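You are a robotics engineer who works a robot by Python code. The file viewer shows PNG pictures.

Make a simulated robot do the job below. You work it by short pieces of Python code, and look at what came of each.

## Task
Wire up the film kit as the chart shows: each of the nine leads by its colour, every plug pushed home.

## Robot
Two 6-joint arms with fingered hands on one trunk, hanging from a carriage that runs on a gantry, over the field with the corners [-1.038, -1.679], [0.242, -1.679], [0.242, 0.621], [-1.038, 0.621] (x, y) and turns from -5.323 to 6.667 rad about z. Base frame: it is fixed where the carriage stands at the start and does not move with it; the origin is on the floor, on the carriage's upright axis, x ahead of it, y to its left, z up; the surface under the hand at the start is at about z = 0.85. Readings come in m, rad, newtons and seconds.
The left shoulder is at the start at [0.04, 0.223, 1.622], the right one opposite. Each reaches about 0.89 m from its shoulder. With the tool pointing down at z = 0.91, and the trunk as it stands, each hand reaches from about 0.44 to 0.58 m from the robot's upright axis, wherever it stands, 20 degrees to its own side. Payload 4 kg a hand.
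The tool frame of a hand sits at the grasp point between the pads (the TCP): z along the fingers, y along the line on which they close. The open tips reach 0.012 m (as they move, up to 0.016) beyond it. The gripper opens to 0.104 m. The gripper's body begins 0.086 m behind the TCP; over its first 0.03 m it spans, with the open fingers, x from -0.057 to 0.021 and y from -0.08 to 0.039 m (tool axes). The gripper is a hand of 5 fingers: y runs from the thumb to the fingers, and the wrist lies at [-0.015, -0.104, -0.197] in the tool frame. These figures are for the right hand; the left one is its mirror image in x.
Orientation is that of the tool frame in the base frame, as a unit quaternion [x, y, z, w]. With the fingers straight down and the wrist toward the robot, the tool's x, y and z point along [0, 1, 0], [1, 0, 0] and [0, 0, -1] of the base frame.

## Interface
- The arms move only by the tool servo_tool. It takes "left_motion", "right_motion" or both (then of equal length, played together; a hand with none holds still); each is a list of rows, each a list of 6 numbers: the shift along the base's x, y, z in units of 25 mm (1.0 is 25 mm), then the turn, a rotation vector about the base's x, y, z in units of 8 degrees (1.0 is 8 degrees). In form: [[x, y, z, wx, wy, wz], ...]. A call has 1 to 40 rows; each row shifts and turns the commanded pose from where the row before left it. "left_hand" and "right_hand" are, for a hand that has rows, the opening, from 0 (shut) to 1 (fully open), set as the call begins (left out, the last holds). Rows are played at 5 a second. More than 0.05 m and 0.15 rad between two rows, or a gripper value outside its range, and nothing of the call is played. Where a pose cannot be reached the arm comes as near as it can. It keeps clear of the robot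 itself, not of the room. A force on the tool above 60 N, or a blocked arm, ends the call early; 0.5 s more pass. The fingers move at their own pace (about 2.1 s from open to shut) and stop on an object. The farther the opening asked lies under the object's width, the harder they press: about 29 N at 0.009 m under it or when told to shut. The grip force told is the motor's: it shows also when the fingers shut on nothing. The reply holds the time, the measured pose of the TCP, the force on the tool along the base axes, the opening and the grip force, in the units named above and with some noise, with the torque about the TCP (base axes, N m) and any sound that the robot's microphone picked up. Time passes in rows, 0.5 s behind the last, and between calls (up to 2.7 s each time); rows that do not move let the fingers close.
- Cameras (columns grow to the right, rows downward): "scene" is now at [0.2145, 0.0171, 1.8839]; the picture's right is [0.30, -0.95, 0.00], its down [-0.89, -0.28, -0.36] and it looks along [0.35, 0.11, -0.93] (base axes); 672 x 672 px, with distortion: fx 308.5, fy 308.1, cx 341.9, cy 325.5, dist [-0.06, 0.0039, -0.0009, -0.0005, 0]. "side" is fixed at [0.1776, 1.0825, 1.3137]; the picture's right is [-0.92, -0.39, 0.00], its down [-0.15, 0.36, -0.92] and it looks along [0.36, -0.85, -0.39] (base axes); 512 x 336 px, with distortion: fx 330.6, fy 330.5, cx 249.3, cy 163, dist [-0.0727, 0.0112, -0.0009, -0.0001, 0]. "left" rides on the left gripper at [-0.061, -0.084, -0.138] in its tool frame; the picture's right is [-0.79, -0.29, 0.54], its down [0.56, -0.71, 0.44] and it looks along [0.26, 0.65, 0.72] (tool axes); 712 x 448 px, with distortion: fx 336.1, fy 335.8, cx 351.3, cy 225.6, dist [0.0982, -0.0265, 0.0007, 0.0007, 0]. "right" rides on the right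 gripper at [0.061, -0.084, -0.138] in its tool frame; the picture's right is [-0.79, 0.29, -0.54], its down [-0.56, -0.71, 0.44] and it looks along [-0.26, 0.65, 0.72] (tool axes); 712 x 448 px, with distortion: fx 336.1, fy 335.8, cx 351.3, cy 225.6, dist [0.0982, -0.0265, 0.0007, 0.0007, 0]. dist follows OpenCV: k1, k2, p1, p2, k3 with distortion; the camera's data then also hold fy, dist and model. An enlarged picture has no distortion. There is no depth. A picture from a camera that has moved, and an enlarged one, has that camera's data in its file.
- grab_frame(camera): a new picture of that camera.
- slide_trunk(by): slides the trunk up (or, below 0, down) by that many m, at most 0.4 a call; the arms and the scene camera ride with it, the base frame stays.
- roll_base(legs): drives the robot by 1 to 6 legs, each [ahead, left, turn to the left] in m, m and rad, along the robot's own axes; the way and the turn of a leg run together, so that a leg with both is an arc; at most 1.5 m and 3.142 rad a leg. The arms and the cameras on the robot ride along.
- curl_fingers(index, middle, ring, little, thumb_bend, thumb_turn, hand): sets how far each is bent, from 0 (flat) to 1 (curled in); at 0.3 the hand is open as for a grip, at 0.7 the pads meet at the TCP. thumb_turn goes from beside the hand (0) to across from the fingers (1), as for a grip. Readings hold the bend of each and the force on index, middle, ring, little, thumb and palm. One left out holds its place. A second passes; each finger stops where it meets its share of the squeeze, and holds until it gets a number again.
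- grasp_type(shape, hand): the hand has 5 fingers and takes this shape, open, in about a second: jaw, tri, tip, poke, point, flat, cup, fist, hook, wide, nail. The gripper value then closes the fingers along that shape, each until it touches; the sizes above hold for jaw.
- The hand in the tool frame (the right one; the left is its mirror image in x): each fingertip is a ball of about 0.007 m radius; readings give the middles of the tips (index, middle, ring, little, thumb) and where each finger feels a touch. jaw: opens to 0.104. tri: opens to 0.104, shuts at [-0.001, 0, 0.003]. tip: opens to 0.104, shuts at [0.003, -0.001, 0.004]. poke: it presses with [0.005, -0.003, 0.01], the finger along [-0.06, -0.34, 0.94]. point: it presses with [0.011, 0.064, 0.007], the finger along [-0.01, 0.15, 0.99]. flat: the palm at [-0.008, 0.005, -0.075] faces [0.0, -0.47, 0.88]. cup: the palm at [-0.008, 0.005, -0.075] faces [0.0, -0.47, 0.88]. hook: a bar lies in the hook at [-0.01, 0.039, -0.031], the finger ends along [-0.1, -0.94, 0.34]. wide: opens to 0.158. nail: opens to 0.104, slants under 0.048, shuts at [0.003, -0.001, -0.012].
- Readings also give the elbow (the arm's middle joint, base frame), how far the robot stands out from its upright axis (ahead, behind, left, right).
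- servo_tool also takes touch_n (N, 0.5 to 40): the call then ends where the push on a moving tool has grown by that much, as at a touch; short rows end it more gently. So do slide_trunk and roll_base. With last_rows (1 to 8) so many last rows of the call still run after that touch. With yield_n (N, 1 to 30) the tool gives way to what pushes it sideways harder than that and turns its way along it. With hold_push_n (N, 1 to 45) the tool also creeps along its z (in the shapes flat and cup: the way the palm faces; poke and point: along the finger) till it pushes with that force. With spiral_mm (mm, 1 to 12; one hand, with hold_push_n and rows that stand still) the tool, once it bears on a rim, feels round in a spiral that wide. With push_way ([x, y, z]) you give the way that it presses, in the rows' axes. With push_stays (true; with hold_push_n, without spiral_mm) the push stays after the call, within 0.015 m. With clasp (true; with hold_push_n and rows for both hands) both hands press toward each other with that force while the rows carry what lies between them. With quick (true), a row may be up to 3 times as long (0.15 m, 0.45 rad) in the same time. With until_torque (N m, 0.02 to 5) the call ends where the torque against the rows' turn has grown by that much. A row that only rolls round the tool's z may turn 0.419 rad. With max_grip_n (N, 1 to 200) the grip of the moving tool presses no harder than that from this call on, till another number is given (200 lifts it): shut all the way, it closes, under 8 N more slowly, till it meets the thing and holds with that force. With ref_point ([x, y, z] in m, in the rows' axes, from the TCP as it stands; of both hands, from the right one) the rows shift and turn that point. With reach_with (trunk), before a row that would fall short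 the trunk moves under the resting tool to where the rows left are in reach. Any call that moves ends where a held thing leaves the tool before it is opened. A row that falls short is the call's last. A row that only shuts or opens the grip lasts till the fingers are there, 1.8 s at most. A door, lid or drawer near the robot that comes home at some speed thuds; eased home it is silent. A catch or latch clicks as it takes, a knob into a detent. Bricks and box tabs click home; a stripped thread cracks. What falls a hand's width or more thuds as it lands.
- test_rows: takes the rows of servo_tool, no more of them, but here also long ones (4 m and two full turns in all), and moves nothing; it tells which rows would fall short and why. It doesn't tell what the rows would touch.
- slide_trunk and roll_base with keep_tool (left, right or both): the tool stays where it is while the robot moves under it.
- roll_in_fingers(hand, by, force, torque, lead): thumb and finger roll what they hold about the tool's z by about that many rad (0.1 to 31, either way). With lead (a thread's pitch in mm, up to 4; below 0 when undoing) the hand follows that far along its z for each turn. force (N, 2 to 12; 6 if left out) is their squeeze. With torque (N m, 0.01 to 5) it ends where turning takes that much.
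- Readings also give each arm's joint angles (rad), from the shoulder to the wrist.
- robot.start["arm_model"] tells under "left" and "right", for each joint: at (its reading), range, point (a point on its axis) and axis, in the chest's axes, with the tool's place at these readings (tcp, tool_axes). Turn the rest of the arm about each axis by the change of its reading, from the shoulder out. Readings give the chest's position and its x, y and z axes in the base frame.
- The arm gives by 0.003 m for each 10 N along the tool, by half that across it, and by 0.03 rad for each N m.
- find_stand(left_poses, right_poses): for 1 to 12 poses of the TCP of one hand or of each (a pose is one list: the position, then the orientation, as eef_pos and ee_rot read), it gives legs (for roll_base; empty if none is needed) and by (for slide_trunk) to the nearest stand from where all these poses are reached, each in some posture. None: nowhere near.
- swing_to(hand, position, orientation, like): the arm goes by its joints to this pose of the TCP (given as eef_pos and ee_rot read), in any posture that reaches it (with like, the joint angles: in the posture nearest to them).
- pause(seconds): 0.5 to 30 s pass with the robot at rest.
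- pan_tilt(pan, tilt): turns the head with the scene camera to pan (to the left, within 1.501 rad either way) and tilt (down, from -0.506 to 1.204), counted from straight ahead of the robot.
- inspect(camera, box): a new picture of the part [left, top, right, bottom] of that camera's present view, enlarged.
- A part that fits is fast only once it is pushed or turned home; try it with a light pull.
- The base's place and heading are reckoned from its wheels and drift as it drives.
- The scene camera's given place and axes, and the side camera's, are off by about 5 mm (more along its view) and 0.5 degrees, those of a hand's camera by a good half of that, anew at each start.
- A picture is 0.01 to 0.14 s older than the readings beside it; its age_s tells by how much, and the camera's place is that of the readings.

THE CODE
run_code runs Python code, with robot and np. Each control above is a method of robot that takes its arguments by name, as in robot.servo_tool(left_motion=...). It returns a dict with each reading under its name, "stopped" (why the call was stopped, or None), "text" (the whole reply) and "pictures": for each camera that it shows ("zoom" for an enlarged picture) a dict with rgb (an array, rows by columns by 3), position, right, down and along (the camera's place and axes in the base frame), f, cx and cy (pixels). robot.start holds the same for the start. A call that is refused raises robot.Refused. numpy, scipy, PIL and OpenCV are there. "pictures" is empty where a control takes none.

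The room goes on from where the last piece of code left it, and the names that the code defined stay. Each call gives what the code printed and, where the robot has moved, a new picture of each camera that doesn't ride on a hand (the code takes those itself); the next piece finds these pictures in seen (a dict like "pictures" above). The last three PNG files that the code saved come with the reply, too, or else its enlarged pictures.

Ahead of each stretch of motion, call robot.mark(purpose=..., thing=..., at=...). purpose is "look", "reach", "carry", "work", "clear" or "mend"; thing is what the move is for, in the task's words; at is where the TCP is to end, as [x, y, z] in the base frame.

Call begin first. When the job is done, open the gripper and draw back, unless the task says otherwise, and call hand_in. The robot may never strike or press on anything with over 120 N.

Request:
begin()

```text
The code runs in /workdir/runs/start0.
time_s: 0.0
left_eef_pos: [0.4476, 0.3925, 1.1305]
left_ee_rot: [0.707, 0.707, 0.0, 0.0]
left_force: [0.2, -0.4, -0.6]
left_torque: [0.01, 0.02, 0.0]
left_width: 0.1038
left_gripper_force: 0.0
left_shape: jaw
left_bend: [0.3, 0.3, 0.3, 0.3, 0.3, 0.98]
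left_finger forces: [0.1, 0.0, 0.1, 0.0, 0.1, 0.0]
left_fingertips: [[-0.0107, 0.0585, 0.0033], [0.0098, 0.059, 0.0044], [0.0307, 0.059, 0.0005], [0.0552, 0.0549, -0.0179], [-0.0002, -0.0595, 0.0017]]
left_joint angles: [-0.134, 0.447, 0.0, 1.864, 0.36, -1.059, 0.145]
left_elbow: [0.0283, 0.3724, 1.31]
right_eef_pos: [0.6184, -0.0835, 0.9801]
right_ee_rot: [0.707, 0.707, 0.0, -0.001]
right_force: [-0.7, 1.0, 0.4]
right_torque: [-0.04, 0.01, 0.01]
right_width: 0.1033
right_gripper_force: 0.0
right_shape: jaw
right_bend: [0.3, 0.3, 0.3, 0.3, 0.3, 0.98]
right_finger forces: [0.1, 0.1, 0.0, 0.0, 0.1, 0.0]
right_fingertips: [[0.0105, 0.0586, 0.0023], [-0.0101, 0.0587, 0.0046], [-0.0305, 0.0593, -0.0002], [-0.0557, 0.0548, -0.0174], [0.0003, -0.0583, 0.0016]]
right_joint angles: [0.698, -0.099, 0.0, 0.302, 2.861, 0.368, -2.873]
right_elbow: [0.2839, -0.1875, 1.3786]
trunk travel left (down, up): [-0.795, 0.005]
robot x, y, heading: [-0.0004, 0.0018, -0.002]
stands out: [0.693, 0.094, 0.455, 0.284]
chest position: [-0.0, -0.0005, 1.6227]
chest axes: [[1.0, 0.0, 0.0], [0.0, 1.0, 0.0], [0.0, 0.0, 1.0]]
head pan, tilt: [0.305, 1.201]
at 0 s; pictures: scene, side
```

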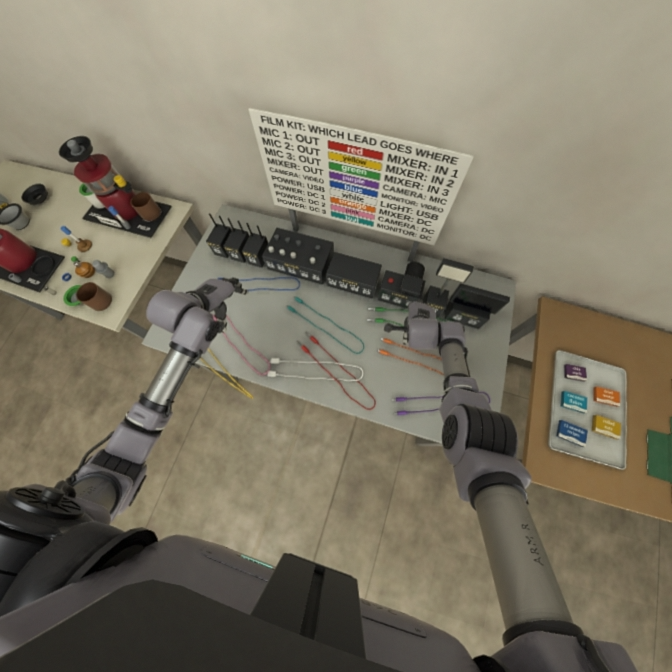

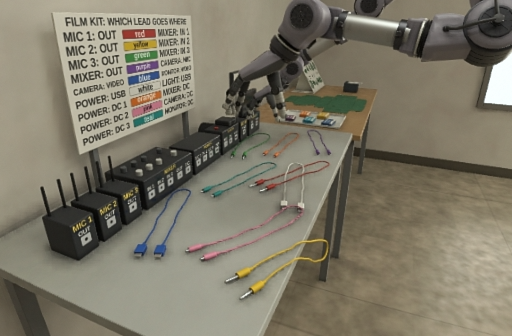

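```python
import PIL.Image as I, json
print(robot.start.keys())
print({k:v for k,v in robot.start['pictures']['scene'].items() if k!='rgb'})
print({k:v for k,v in robot.start['pictures']['side'].items() if k!='rgb'})
print(robot.start['arm_model'])
r=robot.inspect(camera='scene',box=[240,100,480,260])
print(r['text'])
print({k:(v if k!='rgb' else v.shape) for k,v in r['pictures']['zoom'].items()})
r=robot.inspect(camera='scene',box=[200,205,360,315])
r=robot.inspect(camera='scene',box=[350,235,520,345])
```

```text
dict_keys(['stopped', 'text', 'time_s', 'left_eef_pos', 'left_ee_rot', 'left_force', 'left_torque', 'left_width', 'left_gripper_force', 'left_shape', 'left_bend', 'left_finger forces', 'left_fingertips', 'left_joint angles', 'left_elbow', 'right_eef_pos', 'right_ee_rot', 'right_force', 'right_torque', 'right_width', 'right_gripper_force', 'right_shape', 'right_bend', 'right_finger forces', 'right_fingertips', 'right_joint angles', 'right_elbow', 'trunk travel left (down, up)', 'robot x, y, heading', 'stands out', 'chest position', 'chest axes', 'head pan, tilt', 'pictures', 'arm_model'])
{'position': array([0.2145, 0.0171, 1.8839]), 'right': array([ 0.3   , -0.9539,  0.    ]), 'down': array([-0.8891, -0.2796, -0.3624]), 'along': array([ 0.3457,  0.1087, -0.932 ]), 'f': 308.5, 'cx': 341.9, 'cy': 325.5, 'fy': 308.1, 'dist': array([-0.06  ,  0.0039, -0.0009, -0.0005,  0.    ]), 'model': 'radial', 'age_s': 0.049}
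{'position': array([0.1776, 1.0825, 1.3137]), 'right': array([-0.9191, -0.394 ,  0.    ]), 'down': array([-0.1549,  0.3614, -0.9194]), 'along': array([ 0.3622, -0.8451, -0.3932]), 'f': 330.6, 'cx': 249.3, 'cy': 163.0, 'fy': 330.5, 'dist': array([-0.0727,  0.0112, -0.0009, -0.0001,  0.    ]), 'model': 'radial', 'age_s': 0.091}
{'left': {'at': [-0.13526, 0.4475, 0.0, 1.86436, 0.35989, -1.06029, 0.14399], 'range': [[-1.15192, 2.96706], [-0.40143, 2.56563], [0.0, 0.0], [0.03491, 2.51327], [-2.86234, 2.86234], [-2.00713, 2.00713], [-3.00197, 3.00197]], 'point': [[0.04, 0.1523, 0.0], [0.04, 0.223, 0.0], [0.0275, 0.2677, -0.0922], [0.0282, 0.3719, -0.3115], [0.1305, 0.3721, -0.3257], [0.3443, 0.4077, -0.2931], [0.3774, 0.4077, -0.337]], 'axis': [[0.0, -1.0, 0.0], [0.9909, 0.0, -0.1348], [0.0, 0.0, 0.0], [-0.0583, -0.9015, -0.4288], [-0.9836, 0.1252, -0.1295], [-0.1146, -0.9896, -0.0864], [-0.6019, 0.0, 0.7985]], 'slides': [False, False, False, False, False, False, False], 'tcp': [0.4488, 0.3927, -0.4904], 'tool_axes': [[0.0, 1.0, 0.0001], [1.0, 0.0, 0.0002], [0.0002, 0.0001, -1.0]]}, 'right': {'at': [0.699, -0.10018, 0.0, 0.30124, 2.8599, 0.36792, -2.87264], 'range': [[-1.15192, 2.96706], [-0.40143, 2.56563], [0.0, 0.0], [0.03491, 2.51327], [-2.86234, 2.86234], [-2.00713, 2.00713], [-3.00197, 3.00197]], 'point': [[0.04, -0.1524, 0.0], [0.04, -0.223, 0.0], [0.1061, -0.2127, -0.0786], [0.2835, -0.1886, -0.2426], [0.35, -0.1783, -0.3211], [0.5128, -0.0979, -0.4438], [0.5459, -0.0979, -0.4877]], 'axis': [[0.0, -1.0, 0.0], [-0.7655, 0.0, -0.6434], [0.0, 0.0, 0.0], [0.0643, -0.995, -0.0765], [0.8385, 0.0955, -0.5364], [-0.2122, 0.964, -0.1601], [0.6019, -0.0001, -0.7985]], 'slides': [False, False, False, False, False, False, False], 'tcp': [0.6173, -0.0829, -0.641], 'tool_axes': [[0.0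, 1.0, -0.0002], [1.0, 0.0, 0.0002], [0.0002, -0.0002, -1.0]]}}
2.68 times; it has an f, cx and cy of its own
{'position': array([0.2145, 0.0171, 1.8839]), 'right': array([ 0.3   , -0.9539,  0.    ]), 'down': array([-0.8891, -0.2796, -0.3624]), 'along': array([ 0.3457,  0.1087, -0.932 ]), 'f': 827.4, 'cx': 283.7, 'cy': 740.8, 'age_s': 0.049, 'rgb': (672, 672, 3)}
at 0 s; pictures: 002_zoom.png, 003_zoom.png, 004_zoom.png
```

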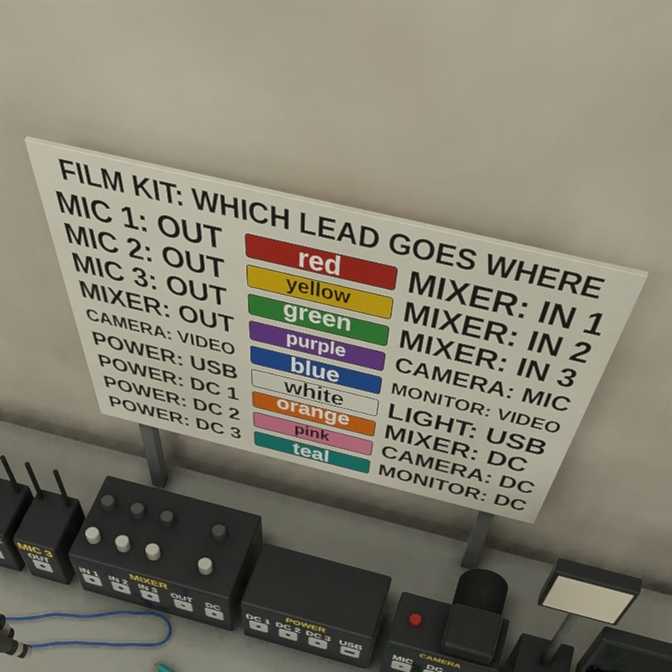

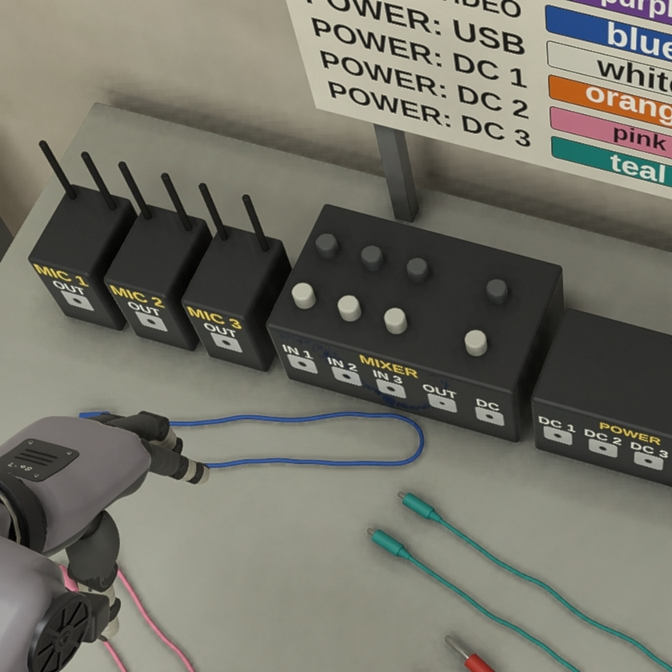

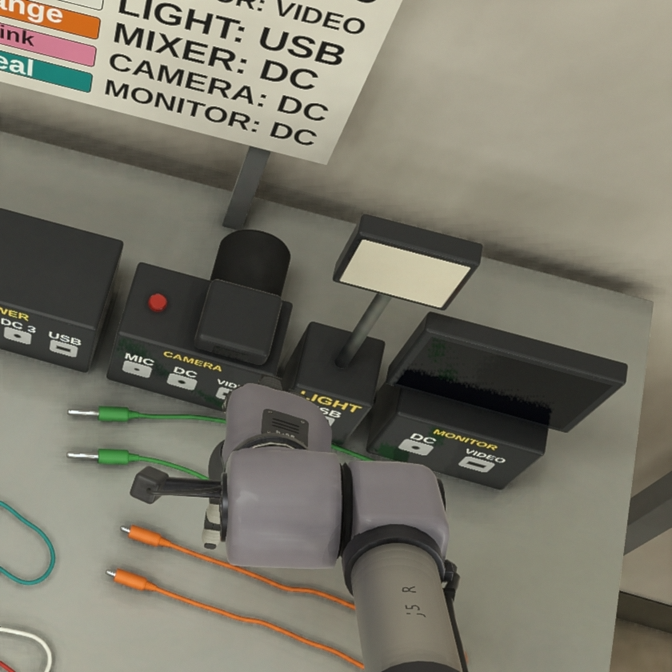

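```python
import os,cv2
def save(rgb,name,scale=1):
    im=I.fromarray(rgb.astype('uint8'))
    if scale!=1: im=im.resize((int(im.width*scale),int(im.height*scale)),I.LANCZOS)
    im.save(name)
L0=robot.grab_frame(camera='left')['pictures']['left']
R0=robot.grab_frame(camera='right')['pictures']['right']
S0=robot.start['pictures']['scene']; D0=robot.start['pictures']['side']
save(L0['rgb'],'L0.png',2); save(R0['rgb'],'R0.png',2); save(D0['rgb'],'D0.png',3)
for p in (L0,R0): print({k:v for k,v in p.items() if k!='rgb'})
print(os.listdir('.'))
```

```text
{'position': array([0.365 , 0.331 , 1.2682]), 'right': array([-0.2893, -0.7885, -0.5427]), 'down': array([-0.706 ,  0.5587, -0.4352]), 'along': array([ 0.6463,  0.2573, -0.7183]), 'f': 336.1, 'cx': 351.3, 'cy': 225.6, 'fy': 335.8, 'dist': array([ 0.0982, -0.0265,  0.0007,  0.0007,  0.    ]), 'model': 'radial', 'age_s': 0.049}
{'position': array([ 0.5338, -0.0221,  1.1195]), 'right': array([ 0.2854, -0.7886,  0.5446]), 'down': array([-0.7057, -0.5574, -0.4374]), 'along': array([ 0.6485, -0.2595, -0.7156]), 'f': 336.1, 'cx': 351.3, 'cy': 225.6, 'fy': 335.8, 'dist': array([ 0.0982, -0.0265,  0.0007,  0.0007,  0.    ]), 'model': 'radial', 'age_s': 0.047}
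['now.json', '.link', '.new', 'D0.png', 'R0.png', '.mark', '.shown', 'printed.txt', 'pics', 'L0.png']
at 0 s; pictures: L0.png, R0.png, D0.png
```

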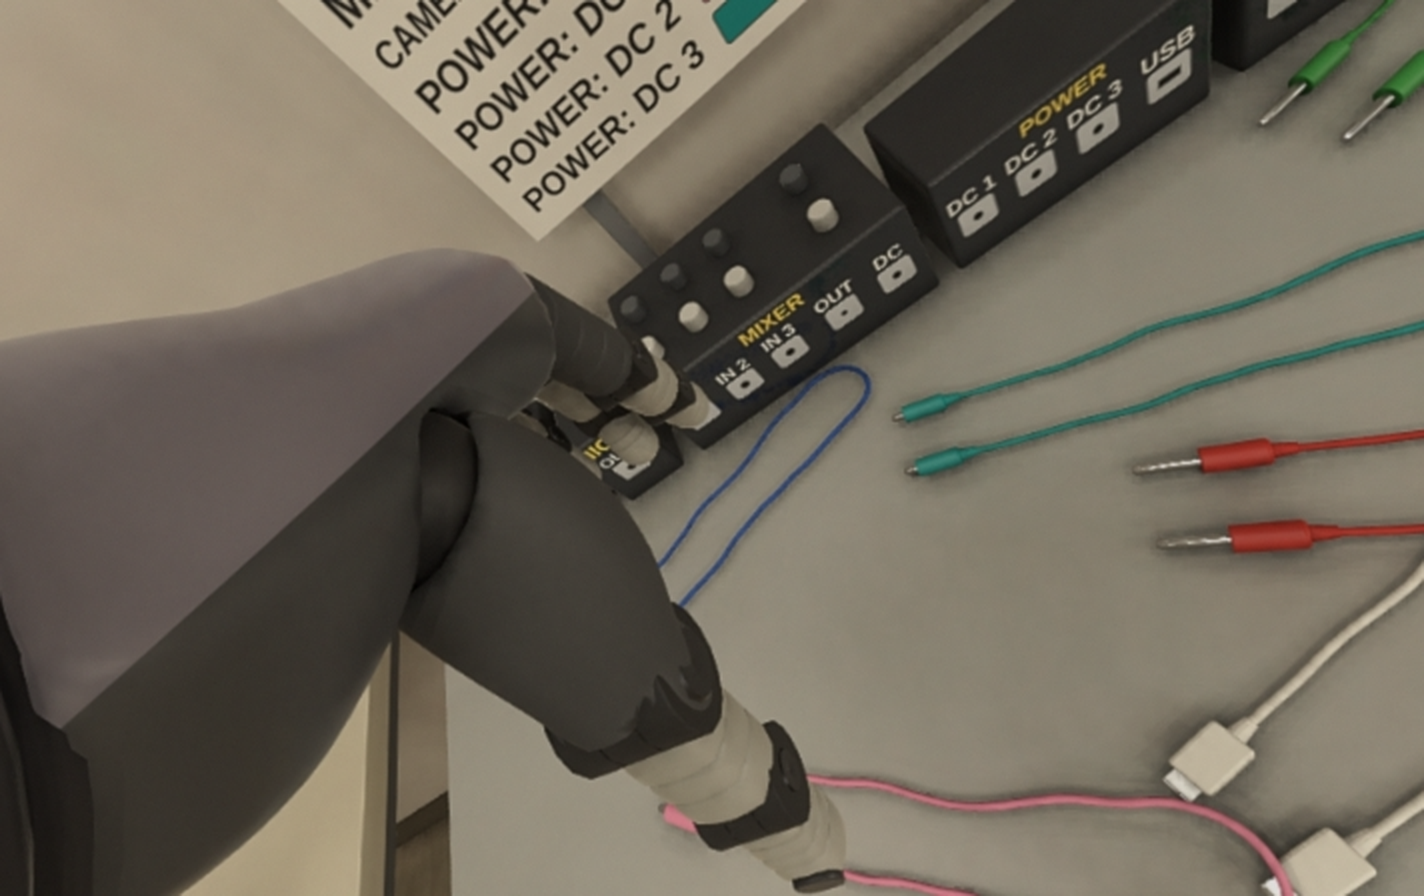

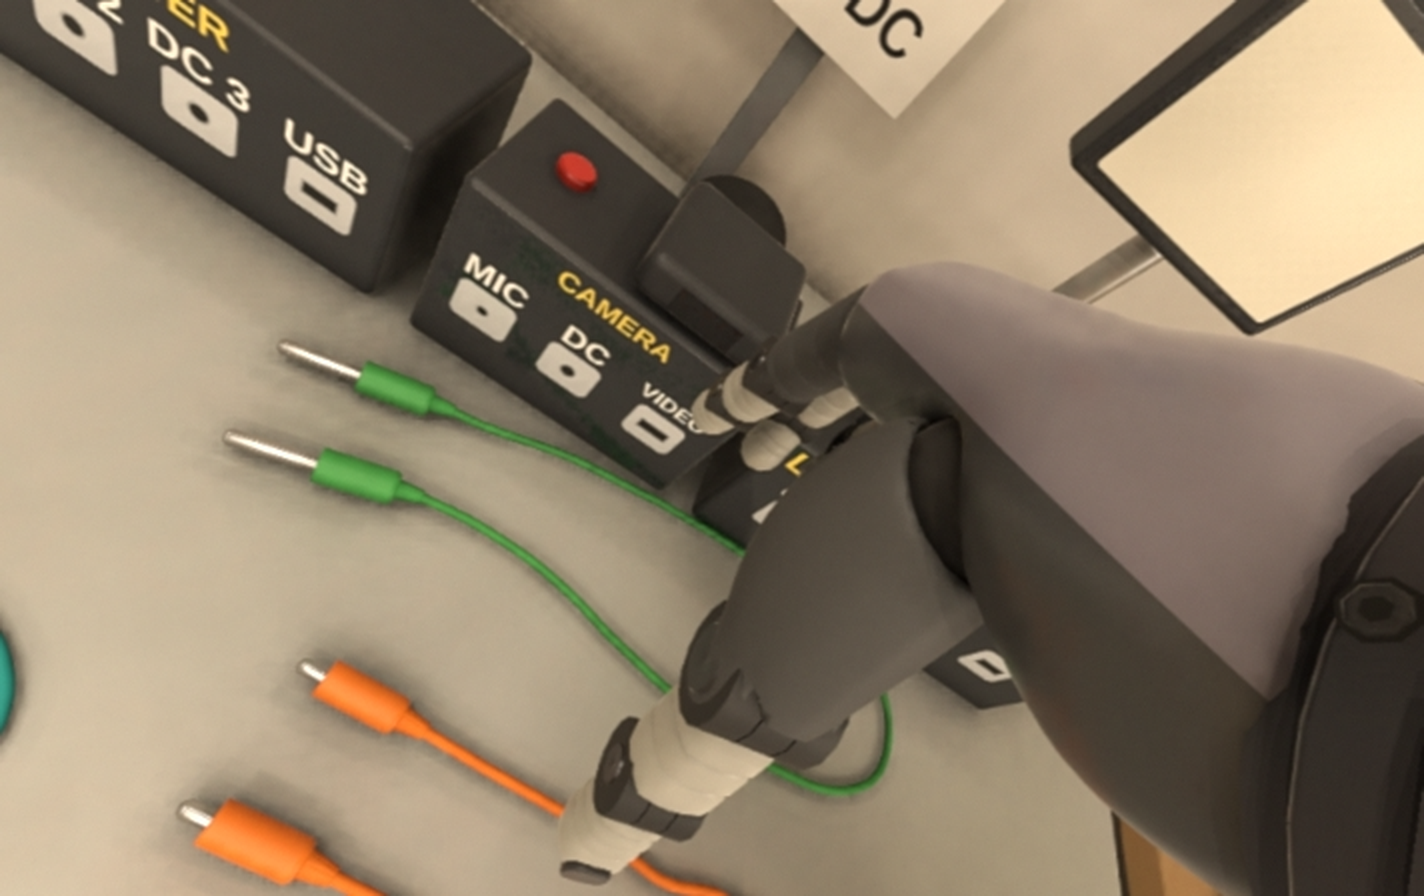

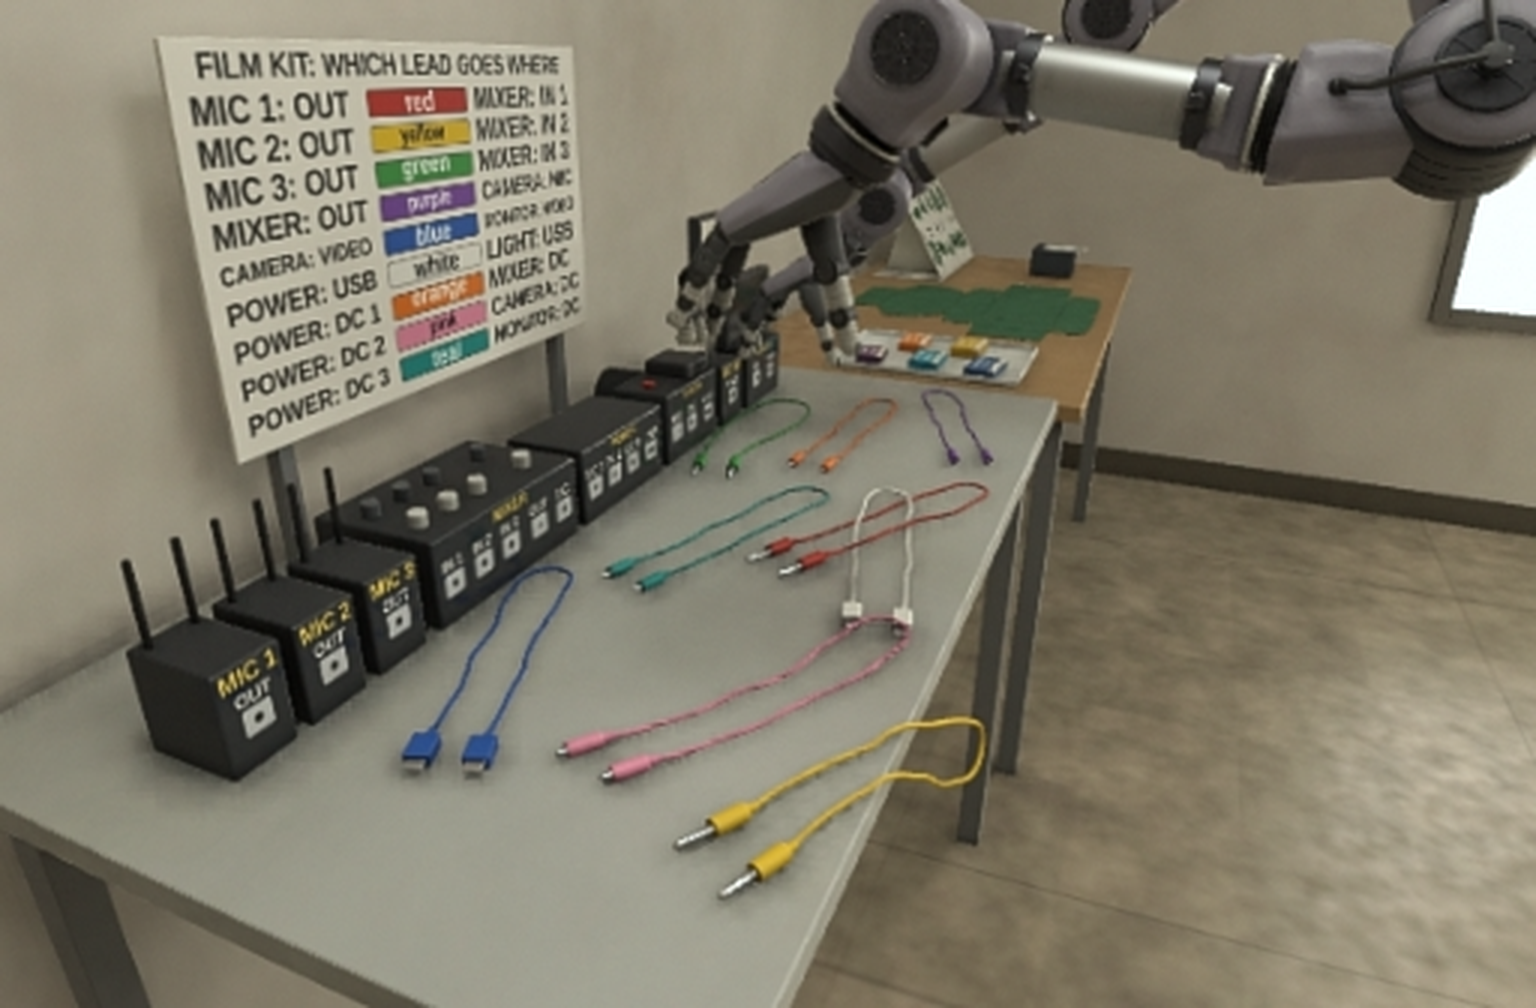

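```python
from scipy.spatial.transform import Rotation as Rot
from PIL import ImageDraw
np.set_printoptions(precision=4,suppress=True,linewidth=170)
def camK(p):
    return np.array([[p['f'],0,p['cx']],[0,p.get('fy',p['f']),p['cy']],[0,0,1.]]), np.array(p.get('dist',np.zeros(5)),float)
def camR(p):
    M=np.array([p['right'],p['down'],p['along']],float)
    U,_,Vt=np.linalg.svd(M); return U@Vt
def proj(p,P):
    P=np.atleast_2d(P); q=(P-p['position'])@camR(p).T
    K,d=camK(p)
    x=q[:,0]/q[:,2]; y=q[:,1]/q[:,2]; r2=x*x+y*y
    k=1+d[0]*r2+d[1]*r2*r2+d[4]*r2**3
    xd=x*k+2*d[2]*x*y+d[3]*(r2+2*x*x); yd=y*k+d[2]*(r2+2*y*y)+2*d[3]*x*y
    uv=np.stack([K[0,0]*xd+K[0,2],K[1,1]*yd+K[1,2]],1)
    uv[(q[:,2]<=0.005)|(r2>2.6)]=-1e4
    return uv
def ray(p,uv):
    K,d=camK(p)
    n=cv2.undistortPointsIter(np.array([[uv]],float),K,d,None,None,(cv2.TERM_CRITERIA_COUNT|cv2.TERM_CRITERIA_EPS,50,1e-9))[0,0]
    v=camR(p).T@np.array([n[0],n[1],1.]); return v/np.linalg.norm(v)
def onplane(p,uv,val,ax=2):
    v=ray(p,uv); o=np.array(p['position']); return o+v*(val-o[ax])/v[ax]
def tri(obs):
    A=np.zeros((3,3)); b=np.zeros(3); L=[]
    for p,uv in obs:
        v=ray(p,uv); o=np.array(p['position']); M=np.eye(3)-np.outer(v,v); A+=M; b+=M@o; L.append((o,M))
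    X=np.linalg.solve(A,b); return X,[round(float(np.linalg.norm(M@(X-o)))*1000,1) for o,M in L]
def rect(p,O,U,V,w,h,res):
    # image pixel (i,j) -> O+U*i*res+V*j*res
    ii,jj=np.meshgrid(np.arange(w),np.arange(h))
    P=np.array(O)+np.outer(ii.ravel()*res,U)+np.outer(jj.ravel()*res,V)
    uv=proj(p,P).astype('float32')
    return cv2.remap(p['rgb'].astype('uint8'),uv[:,0].reshape(h,w),uv[:,1].reshape(h,w),cv2.INTER_CUBIC)
def topview(p,x0,x1,y0,y1,z,res=0.001,grid=0.05):
    w=int((y1-y0)/res);h=int((x1-x0)/res)
    im=I.fromarray(rect(p,[x1,y1,z],[0,-1,0],[-1,0,0],w,h,res)); d=ImageDraw.Draw(im,'RGBA')
    if grid:
        for y in np.arange(np.ceil(y0/grid)*grid,y1,grid):
            u=(y1-y)/res; d.line([u,0,u,h],fill=(255,255,0,50)); d.text((u+2,2),'%.3f'%y,fill=(255,255,0,255))
        for x in np.arange(np.ceil(x0/grid)*grid,x1,grid):
            v=(x1-x)/res; d.line([0,v,w,v],fill=(255,255,0,50)); d.text((2,v+2),'%.3f'%x,fill=(255,255,0,255))
    return im
# quick triangulations
print('USB',tri([(L0,(1169/2,77/2)),(R0,(320/2,196/2))]))
print('DC3',tri([(L0,(1098/2,129/2)),(R0,(199/2,114/2))]))
print('DC2',tri([(L0,(1036/2,174/2)),(R0,(76/2,31/2))]))
print('green tip',tri([(L0,(1261/2,124/2)),(R0,(280/2,346/2))]))
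print('green tip',tri([(L0,(1345/2,139/2)),(R0,(225/2,436/2))]))
print('teal tip',tri([(L0,(894/2,418/2)),(D0,(604/3,575/3))]))
print('in2',tri([(L0,(745/2,384/2)),(D0,(485/3,563/3))]))
print('power corner',tri([(L0,(962/2,268/2)),(D0,(583/3,526/3))]))
topview(S0,0.2,0.95,-0.45,0.85,0.855,0.001).save('top.png')
```

```text
USB (array([0.7383, 0.0809, 0.8873]), [0.4, 0.4])
DC3 (array([0.7386, 0.1258, 0.8864]), [0.7, 0.7])
DC2 (array([0.7396, 0.1675, 0.8847]), [1.2, 1.2])
green tip (array([0.692 , 0.0607, 0.8537]), [0.4, 0.4])
green tip (array([0.6491, 0.0498, 0.8542]), [0.0, 0.0])
teal tip (array([0.6579, 0.334 , 0.847 ]), [3.3, 3.3])
in2 (array([0.7403, 0.4127, 0.8818]), [3.9, 3.9])
power corner (array([0.7472, 0.2298, 0.8392]), [2.7, 2.7])
at 0 s; pictures: top.png
```

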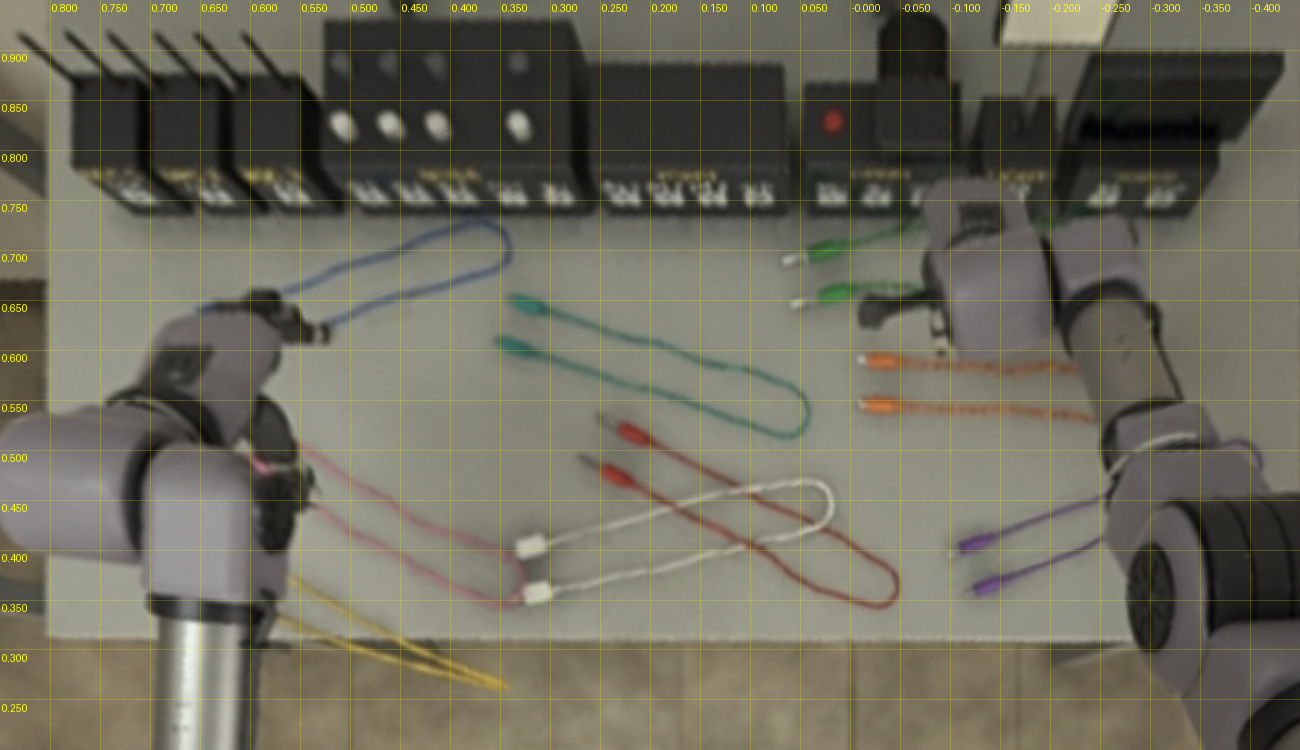

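```python
def zoom(cam,uv,k=6,full=None):
    W,H={'scene':(672,672),'side':(512,336),'left':(712,448),'right':(712,448)}[cam]
    w,h=W/k,H/k
    l=min(max(uv[0]-w/2,0),W-w); t=min(max(uv[1]-h/2,0),H-h)
    r=robot.inspect(camera=cam,box=[int(round(l)),int(round(t)),int(round(l+w)),int(round(t+h))])
    return r['pictures']['zoom']
def mosaic(ps,name,cols=2,scale=1):
    ims=[p['rgb'] if isinstance(p,dict) else np.array(p) for p in ps]
    h=max(i.shape[0] for i in ims); w=max(i.shape[1] for i in ims)
    rows=(len(ims)+cols-1)//cols
    M=np.zeros((rows*h,cols*w,3),'uint8')
    for k,i in enumerate(ims): M[(k//cols)*h:(k//cols)*h+i.shape[0],(k%cols)*w:(k%cols)*w+i.shape[1]]=i[...,:3]
    save(M,name,scale)
zs=[zoom('right',c,k) for c,k in [((130,75),4),((285,185),4),((165,210),4),((160,390),4)]]
for z in zs: print(z['rgb'].shape,z['f'],z['cx'],z['cy'])
mosaic(zs,'a.png')
zl=[zoom('left',c,k) for c,k in [((625,400),4),((620,250),5),((470,220),6),((400,170),4)]]
mosaic(zl,'b.png')
zd=[zoom('side',c,k) for c,k in [((150,250),6),((250,280),6),((205,255),6),((292,205),6),((322,150),6),((100,220),6)]]
mosaic(zd,'c.png',3)
for z in zd: print(z['rgb'].shape,z['f'],z['cx'],z['cy'])
```

```text
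(449, 712, 3) 1379.1 1217.1 815.7
(449, 712, 3) 1355.0 617.4 386.7
(449, 712, 3) 1359.7 1081.8 286.9
(449, 712, 3) 1383.0 1104.5 -422.2
(333, 512, 3) 1880.8 831.1 -337.5
(333, 512, 3) 1898.3 251.7 -514.3
(333, 512, 3) 1904.3 514.9 -369.9
(333, 512, 3) 1940.6 2.9 -82.3
(333, 512, 3) 1943.0 -174.7 243.3
(333, 512, 3) 1860.1 1114.9 -162.8
at 0 s; pictures: a.png, b.png, c.png
```

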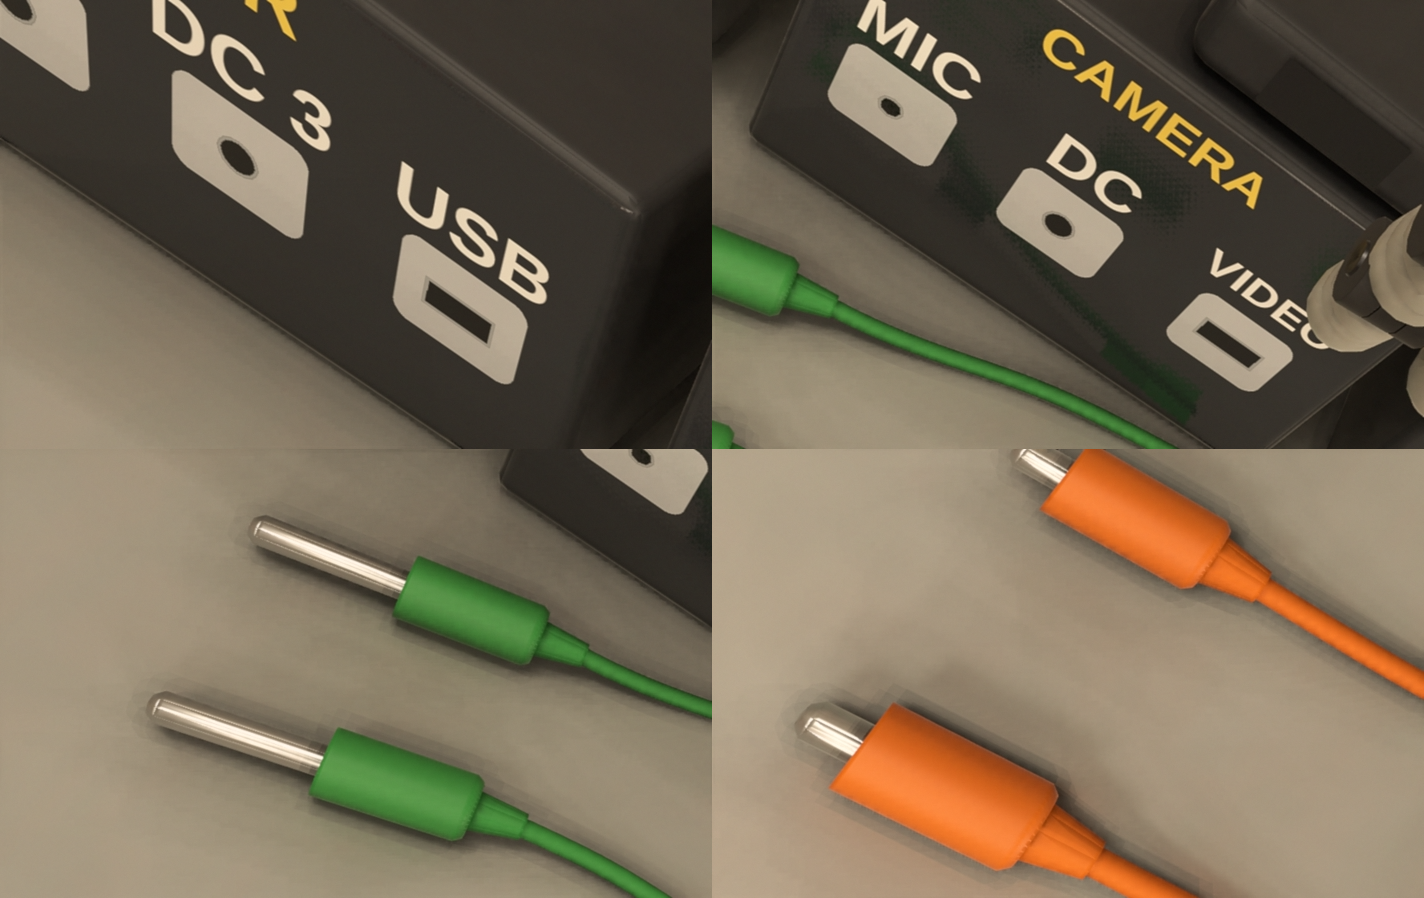

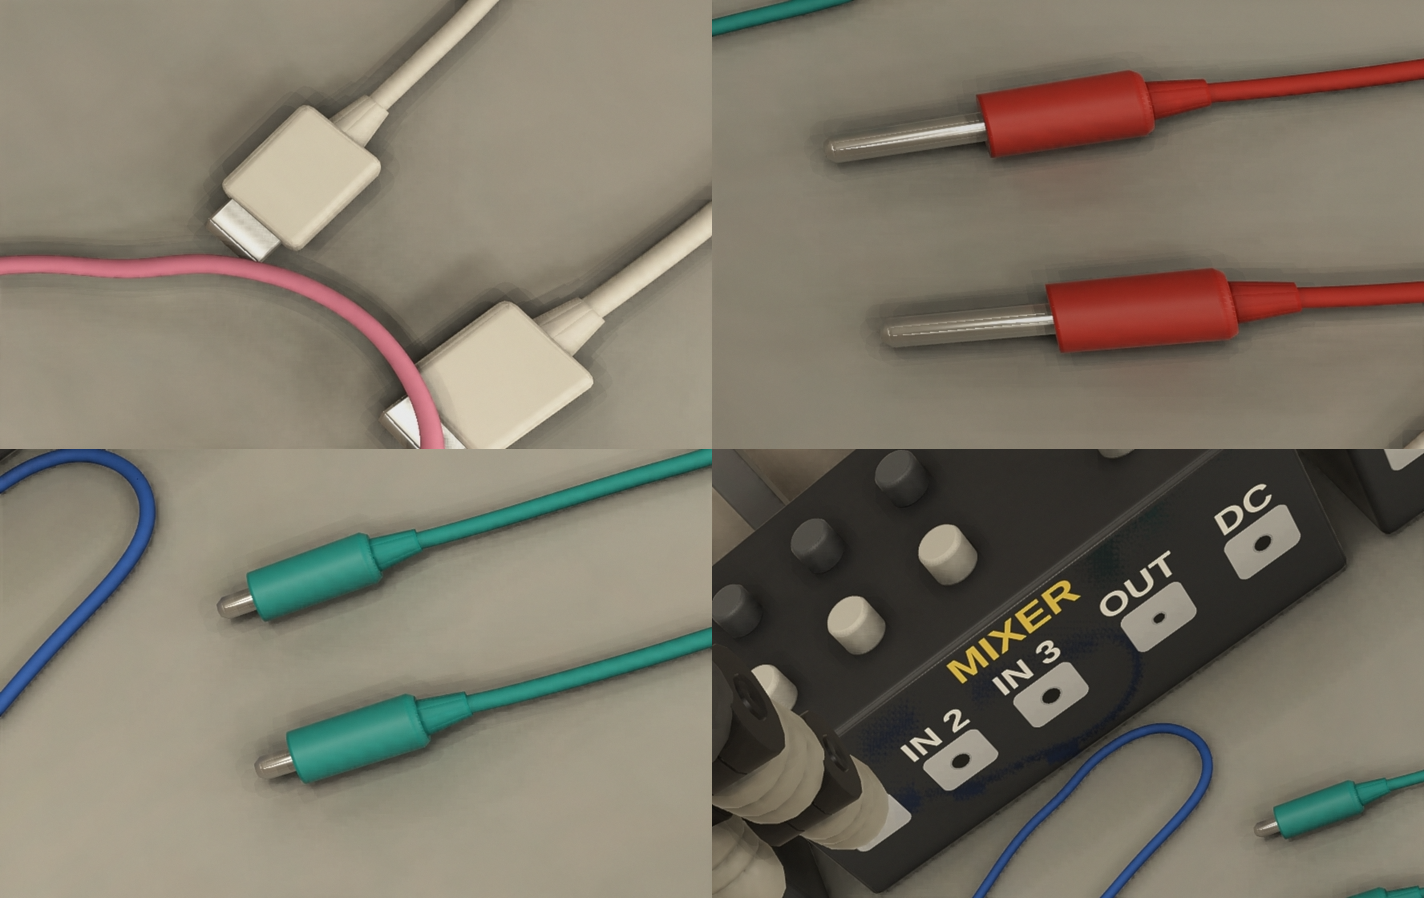

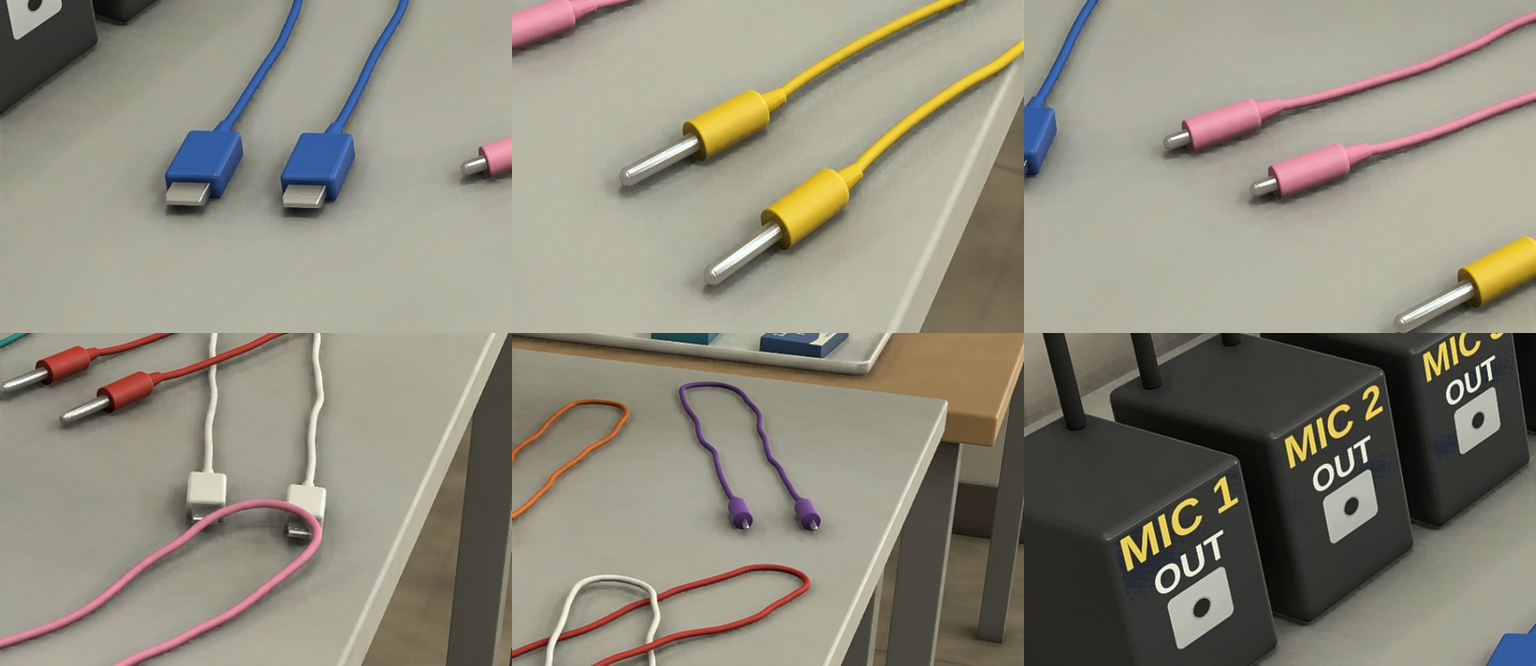

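```python
from scipy import ndimage as ndi
from scipy.optimize import least_squares
SK0={'MIC1':.68,'MIC2':.605,'MIC3':.53,'IN1':.457,'IN2':.415,'IN3':.373,'OUT':.33,'MDC':.285,'DC1':.21,'DC2':.1675,'DC3':.1258,'PUSB':.081,'CMIC':.012,'CDC':-.03,'CVID':-.075,'LUSB':-.15,'NDC':-.24,'NVID':-.29}
SIZE={'scene':(672,672),'side':(512,336),'left':(712,448),'right':(712,448)}
def find_socket(p,P,half=0.026,res=0.0002,U=np.array([0,-1.,0]),V=np.array([0,0,-1.])):
    n=int(2*half/res); O=np.array(P)-U*half-V*half
    im=rect(p,O,U,V,n,n,res); g=cv2.GaussianBlur(im.astype('float32').min(2),(0,0),1.0)
    hi=np.percentile(g,90); lo=np.percentile(g,25)
    best=None
    for fr in (0.5,0.4,0.3):
        m=g>lo+(hi-lo)*fr
        lab,k=ndi.label(m)
        for i in range(1,k+1):
            c=lab==i; f=ndi.binary_fill_holes(c); a=f.sum()*res*res*1e6
            if not 380<a<760: continue
            h=f&~c; hl,hk=ndi.label(h)
            if hk<1: continue
            sz=ndi.sum(h,hl,range(1,hk+1)); h=hl==(np.argmax(sz)+1)
            if h.sum()*res*res*1e6<5: continue
            cy,cx=ndi.center_of_mass(h); fy,fx=ndi.center_of_mass(f)
            if np.hypot(cx-fx,cy-fy)*res>0.0012: continue
            d=np.hypot(cx-n/2,cy-n/2)
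            ys,xs=np.nonzero(f); hy,hx=np.nonzero(h)
            if best is None or d<best[0]: best=(d,cx,cy,fx,fy,np.ptp(xs)*res,np.ptp(ys)*res,np.ptp(hx)*res,np.ptp(hy)*res)
        if best: break
    if best is None: return None,im,None
    X=O+U*best[1]*res+V*best[2]*res
    im=im.copy(); cv2.circle(im,(int(round(best[1])),int(round(best[2]))),3,(255,0,0),-1)
    return X,im,np.array(best[5:])*1000
full={'scene':S0,'side':D0,'left':L0,'right':R0}
obs0=[];tiles=[]
for cam,p in full.items():
    for n,y in SK0.items():
        P=np.array([0.739,y,0.886]); uv=proj(p,P)[0]; W,H=SIZE[cam]
        if not(8<uv[0]<W-8 and 8<uv[1]<H-8): continue
        z=zoom(cam,uv,6 if cam!='right' else 4)
        X,im,dim=find_socket(z,P)
        if X is not None:
            obs0.append((cam,n,{k:v for k,v in z.items() if k!='rgb'},proj(z,X)[0])); print(cam,n,X,dim); tiles.append(im)
mosaic(tiles,'a.png',10,0.55)
```

```text
scene MIC1 [0.739  0.6929 0.8789] [26.8 23.   7.4  7.4]
scene MIC2 [0.739  0.6174 0.8788] [26.6 22.8  7.4  7.2]
scene MIC3 [0.739  0.5416 0.8783] [26.6 23.   7.4  7.4]
scene IN1 [0.739  0.4658 0.8779] [26.4 23.   7.6  7.4]
scene IN2 [0.739  0.4224 0.878 ] [26.4 22.8  7.6  7.2]
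scene IN3 [0.739  0.379  0.8777] [26.6 23.   7.6  7.8]
scene OUT [0.739  0.3295 0.8776] [26.4 23.   4.6  4.4]
scene MDC [0.739  0.2837 0.8771] [26.4 23.   6.6  6.6]
scene DC1 [0.739  0.219  0.8768] [26.6 23.   6.8  6.4]
scene DC2 [0.739  0.1763 0.8767] [26.4 22.8  6.8  6.8]
scene DC3 [0.739  0.1338 0.8765] [26.4 23.   6.8  6.4]
scene PUSB [0.739  0.0883 0.8765] [26.4 23.  13.8  5.8]
scene CMIC [0.739  0.0161 0.8761] [26.8 23.   4.6  4.4]
scene CDC [ 0.739  -0.0274  0.8761] [26.4 22.8  6.8  6.6]
scene NDC [ 0.739  -0.2494  0.8747] [26.6 23.   6.8  6.6]
side MIC1 [0.739  0.683  0.8804] [26.4 22.4  7.8  7.6]
side MIC2 [0.739  0.6067 0.8797] [26.6 22.6  7.8  7.6]
side MIC3 [0.739  0.5309 0.8796] [26.6 22.4  8.   7.6]
side IN1 [0.739  0.4548 0.8792] [26.4 22.4  7.8  7.6]
side IN2 [0.739  0.4111 0.8789] [26.4 22.6  7.8  7.6]
side IN3 [0.739  0.3675 0.8788] [26.6 22.4  7.8  7.6]
side OUT [0.739  0.3178 0.8784] [26.8 22.4  4.6  4.6]
side MDC [0.739  0.272  0.8782] [26.6 22.4  7.   6.8]
side DC1 [0.739  0.2071 0.8777] [26.8 22.6  6.8  6.6]
side DC2 [0.739  0.1644 0.8774] [26.8 22.6  6.6  6.8]
side DC3 [0.739  0.1218 0.8774] [26.8 22.4  7.2  6.8]
side PUSB [0.739  0.0762 0.8772] [26.6 22.6 14.   6. ]
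side CMIC [0.739  0.0041 0.8768] [27.2 22.4  4.6  4.4]
side CDC [ 0.739  -0.0396  0.8766] [26.4 22.4  6.8  6.6]
side CVID [ 0.739  -0.0874  0.8764] [26.8 22.4 16.   6.2]
left IN2 [0.739  0.4124 0.8885] [26.  22.   7.6  7.4]
left IN3 [0.739  0.3692 0.8883] [26.2 22.   7.6  7.4]
left OUT [0.739  0.32   0.8881] [26.2 22.   4.6  4.4]
left MDC [0.739  0.2747 0.8879] [26.2 22.   6.6  6.6]
left DC1 [0.739  0.2104 0.8876] [26.2 22.   6.8  6.6]
left DC2 [0.739  0.1682 0.8874] [26.2 22.   6.6  6.4]
left DC3 [0.739  0.1259 0.8873] [26.2 22.   6.6  6.6]
left PUSB [0.739  0.0805 0.887 ] [26.2 22.  13.6  5.6]
right DC2 [0.739  0.1685 0.8852] [26.2 22.4  6.4  6.2]
right DC3 [0.739  0.1266 0.8852] [26.  22.2  6.6  6.4]
right PUSB [0.739  0.0816 0.885 ] [26.2 22.  13.2  5.6]
right CMIC [0.739  0.0104 0.885 ] [26.2 22.2  4.4  4.2]
right CDC [ 0.739  -0.0327  0.8848] [26.  22.4  6.6  6.4]
right CVID [ 0.739  -0.0799  0.8848] [26.2 22.2 15.4  5.6]
at 0 s; pictures: a.png
```

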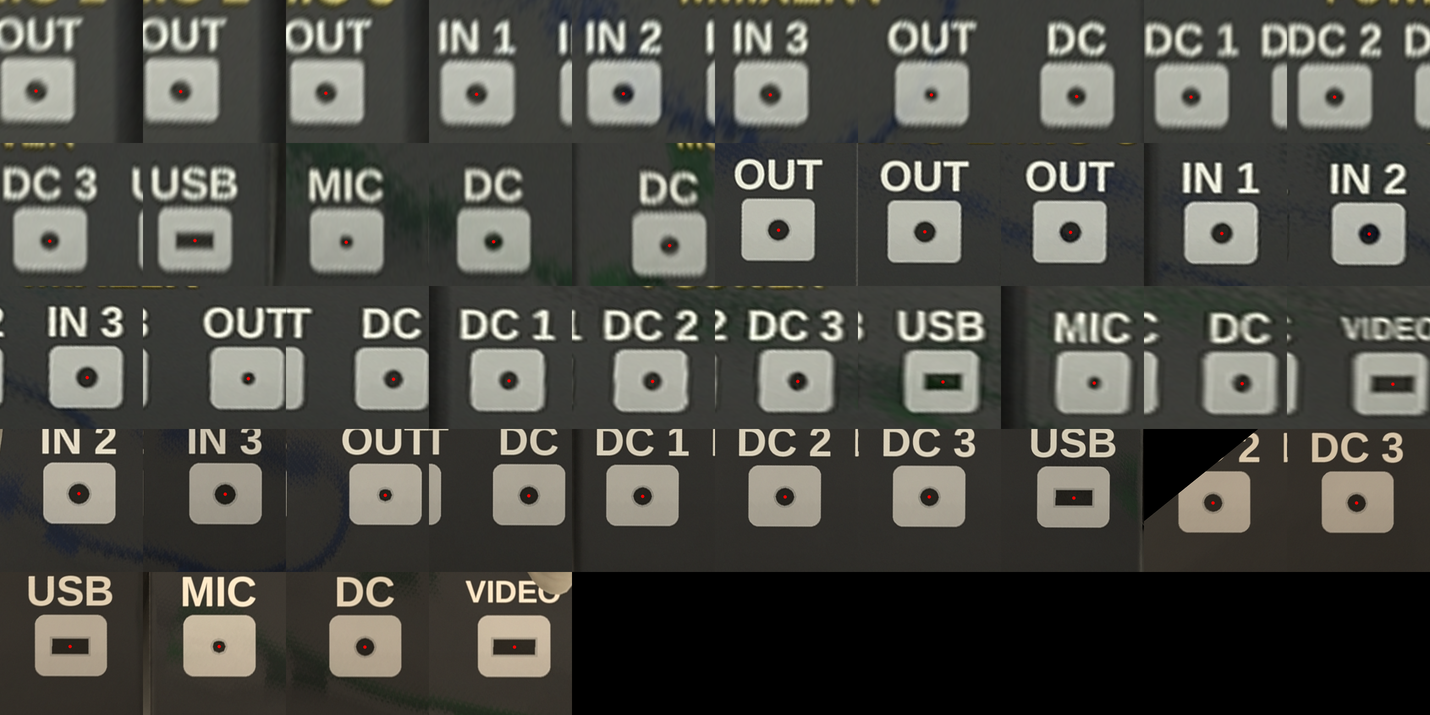

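```python
for i in range(4):
    r=robot.grab_frame(camera='right'); p=r['pictures']['right']; print(p['position'],p['along'],[k for k in r.keys()])
def topat(p,C,z,half=0.045,res=0.0002,grid=0.01): return topview(p,C[0]-half*0.6,C[0]+half*0.6,C[1]-half,C[1]+half,z,res,grid)
T=[]
for cam,C in [('right',(0.655,0.015)),('right',(0.592,-0.035)),('left',(0.405,0.315)),('left',(0.475,0.235)),('left',(0.61,0.325)),('scene',(0.405,-0.12)),('scene',(0.655,0.02)),('scene',(0.592,-0.035)),('scene',(0.475,0.235))]:
    z=zoom(cam,proj(full[cam],[C[0],C[1],0.857])[0],3.5 if cam=='right' else (4 if cam=='left' else 6))
    T.append(topat(z,C,0.857))
mosaic(T,'a.png',3)
```

```text
[ 0.5338 -0.0221  1.1195] [ 0.6485 -0.2595 -0.7156] ['stopped', 'text', 'taken', 'pictures']
[ 0.5338 -0.0221  1.1195] [ 0.6485 -0.2595 -0.7156] ['stopped', 'text', 'taken', 'pictures']
[ 0.5338 -0.0221  1.1195] [ 0.6485 -0.2595 -0.7156] ['stopped', 'text', 'taken', 'pictures']
[ 0.5338 -0.0221  1.1195] [ 0.6485 -0.2595 -0.7156] ['stopped', 'text', 'taken', 'pictures']
at 0 s; pictures: a.png
```

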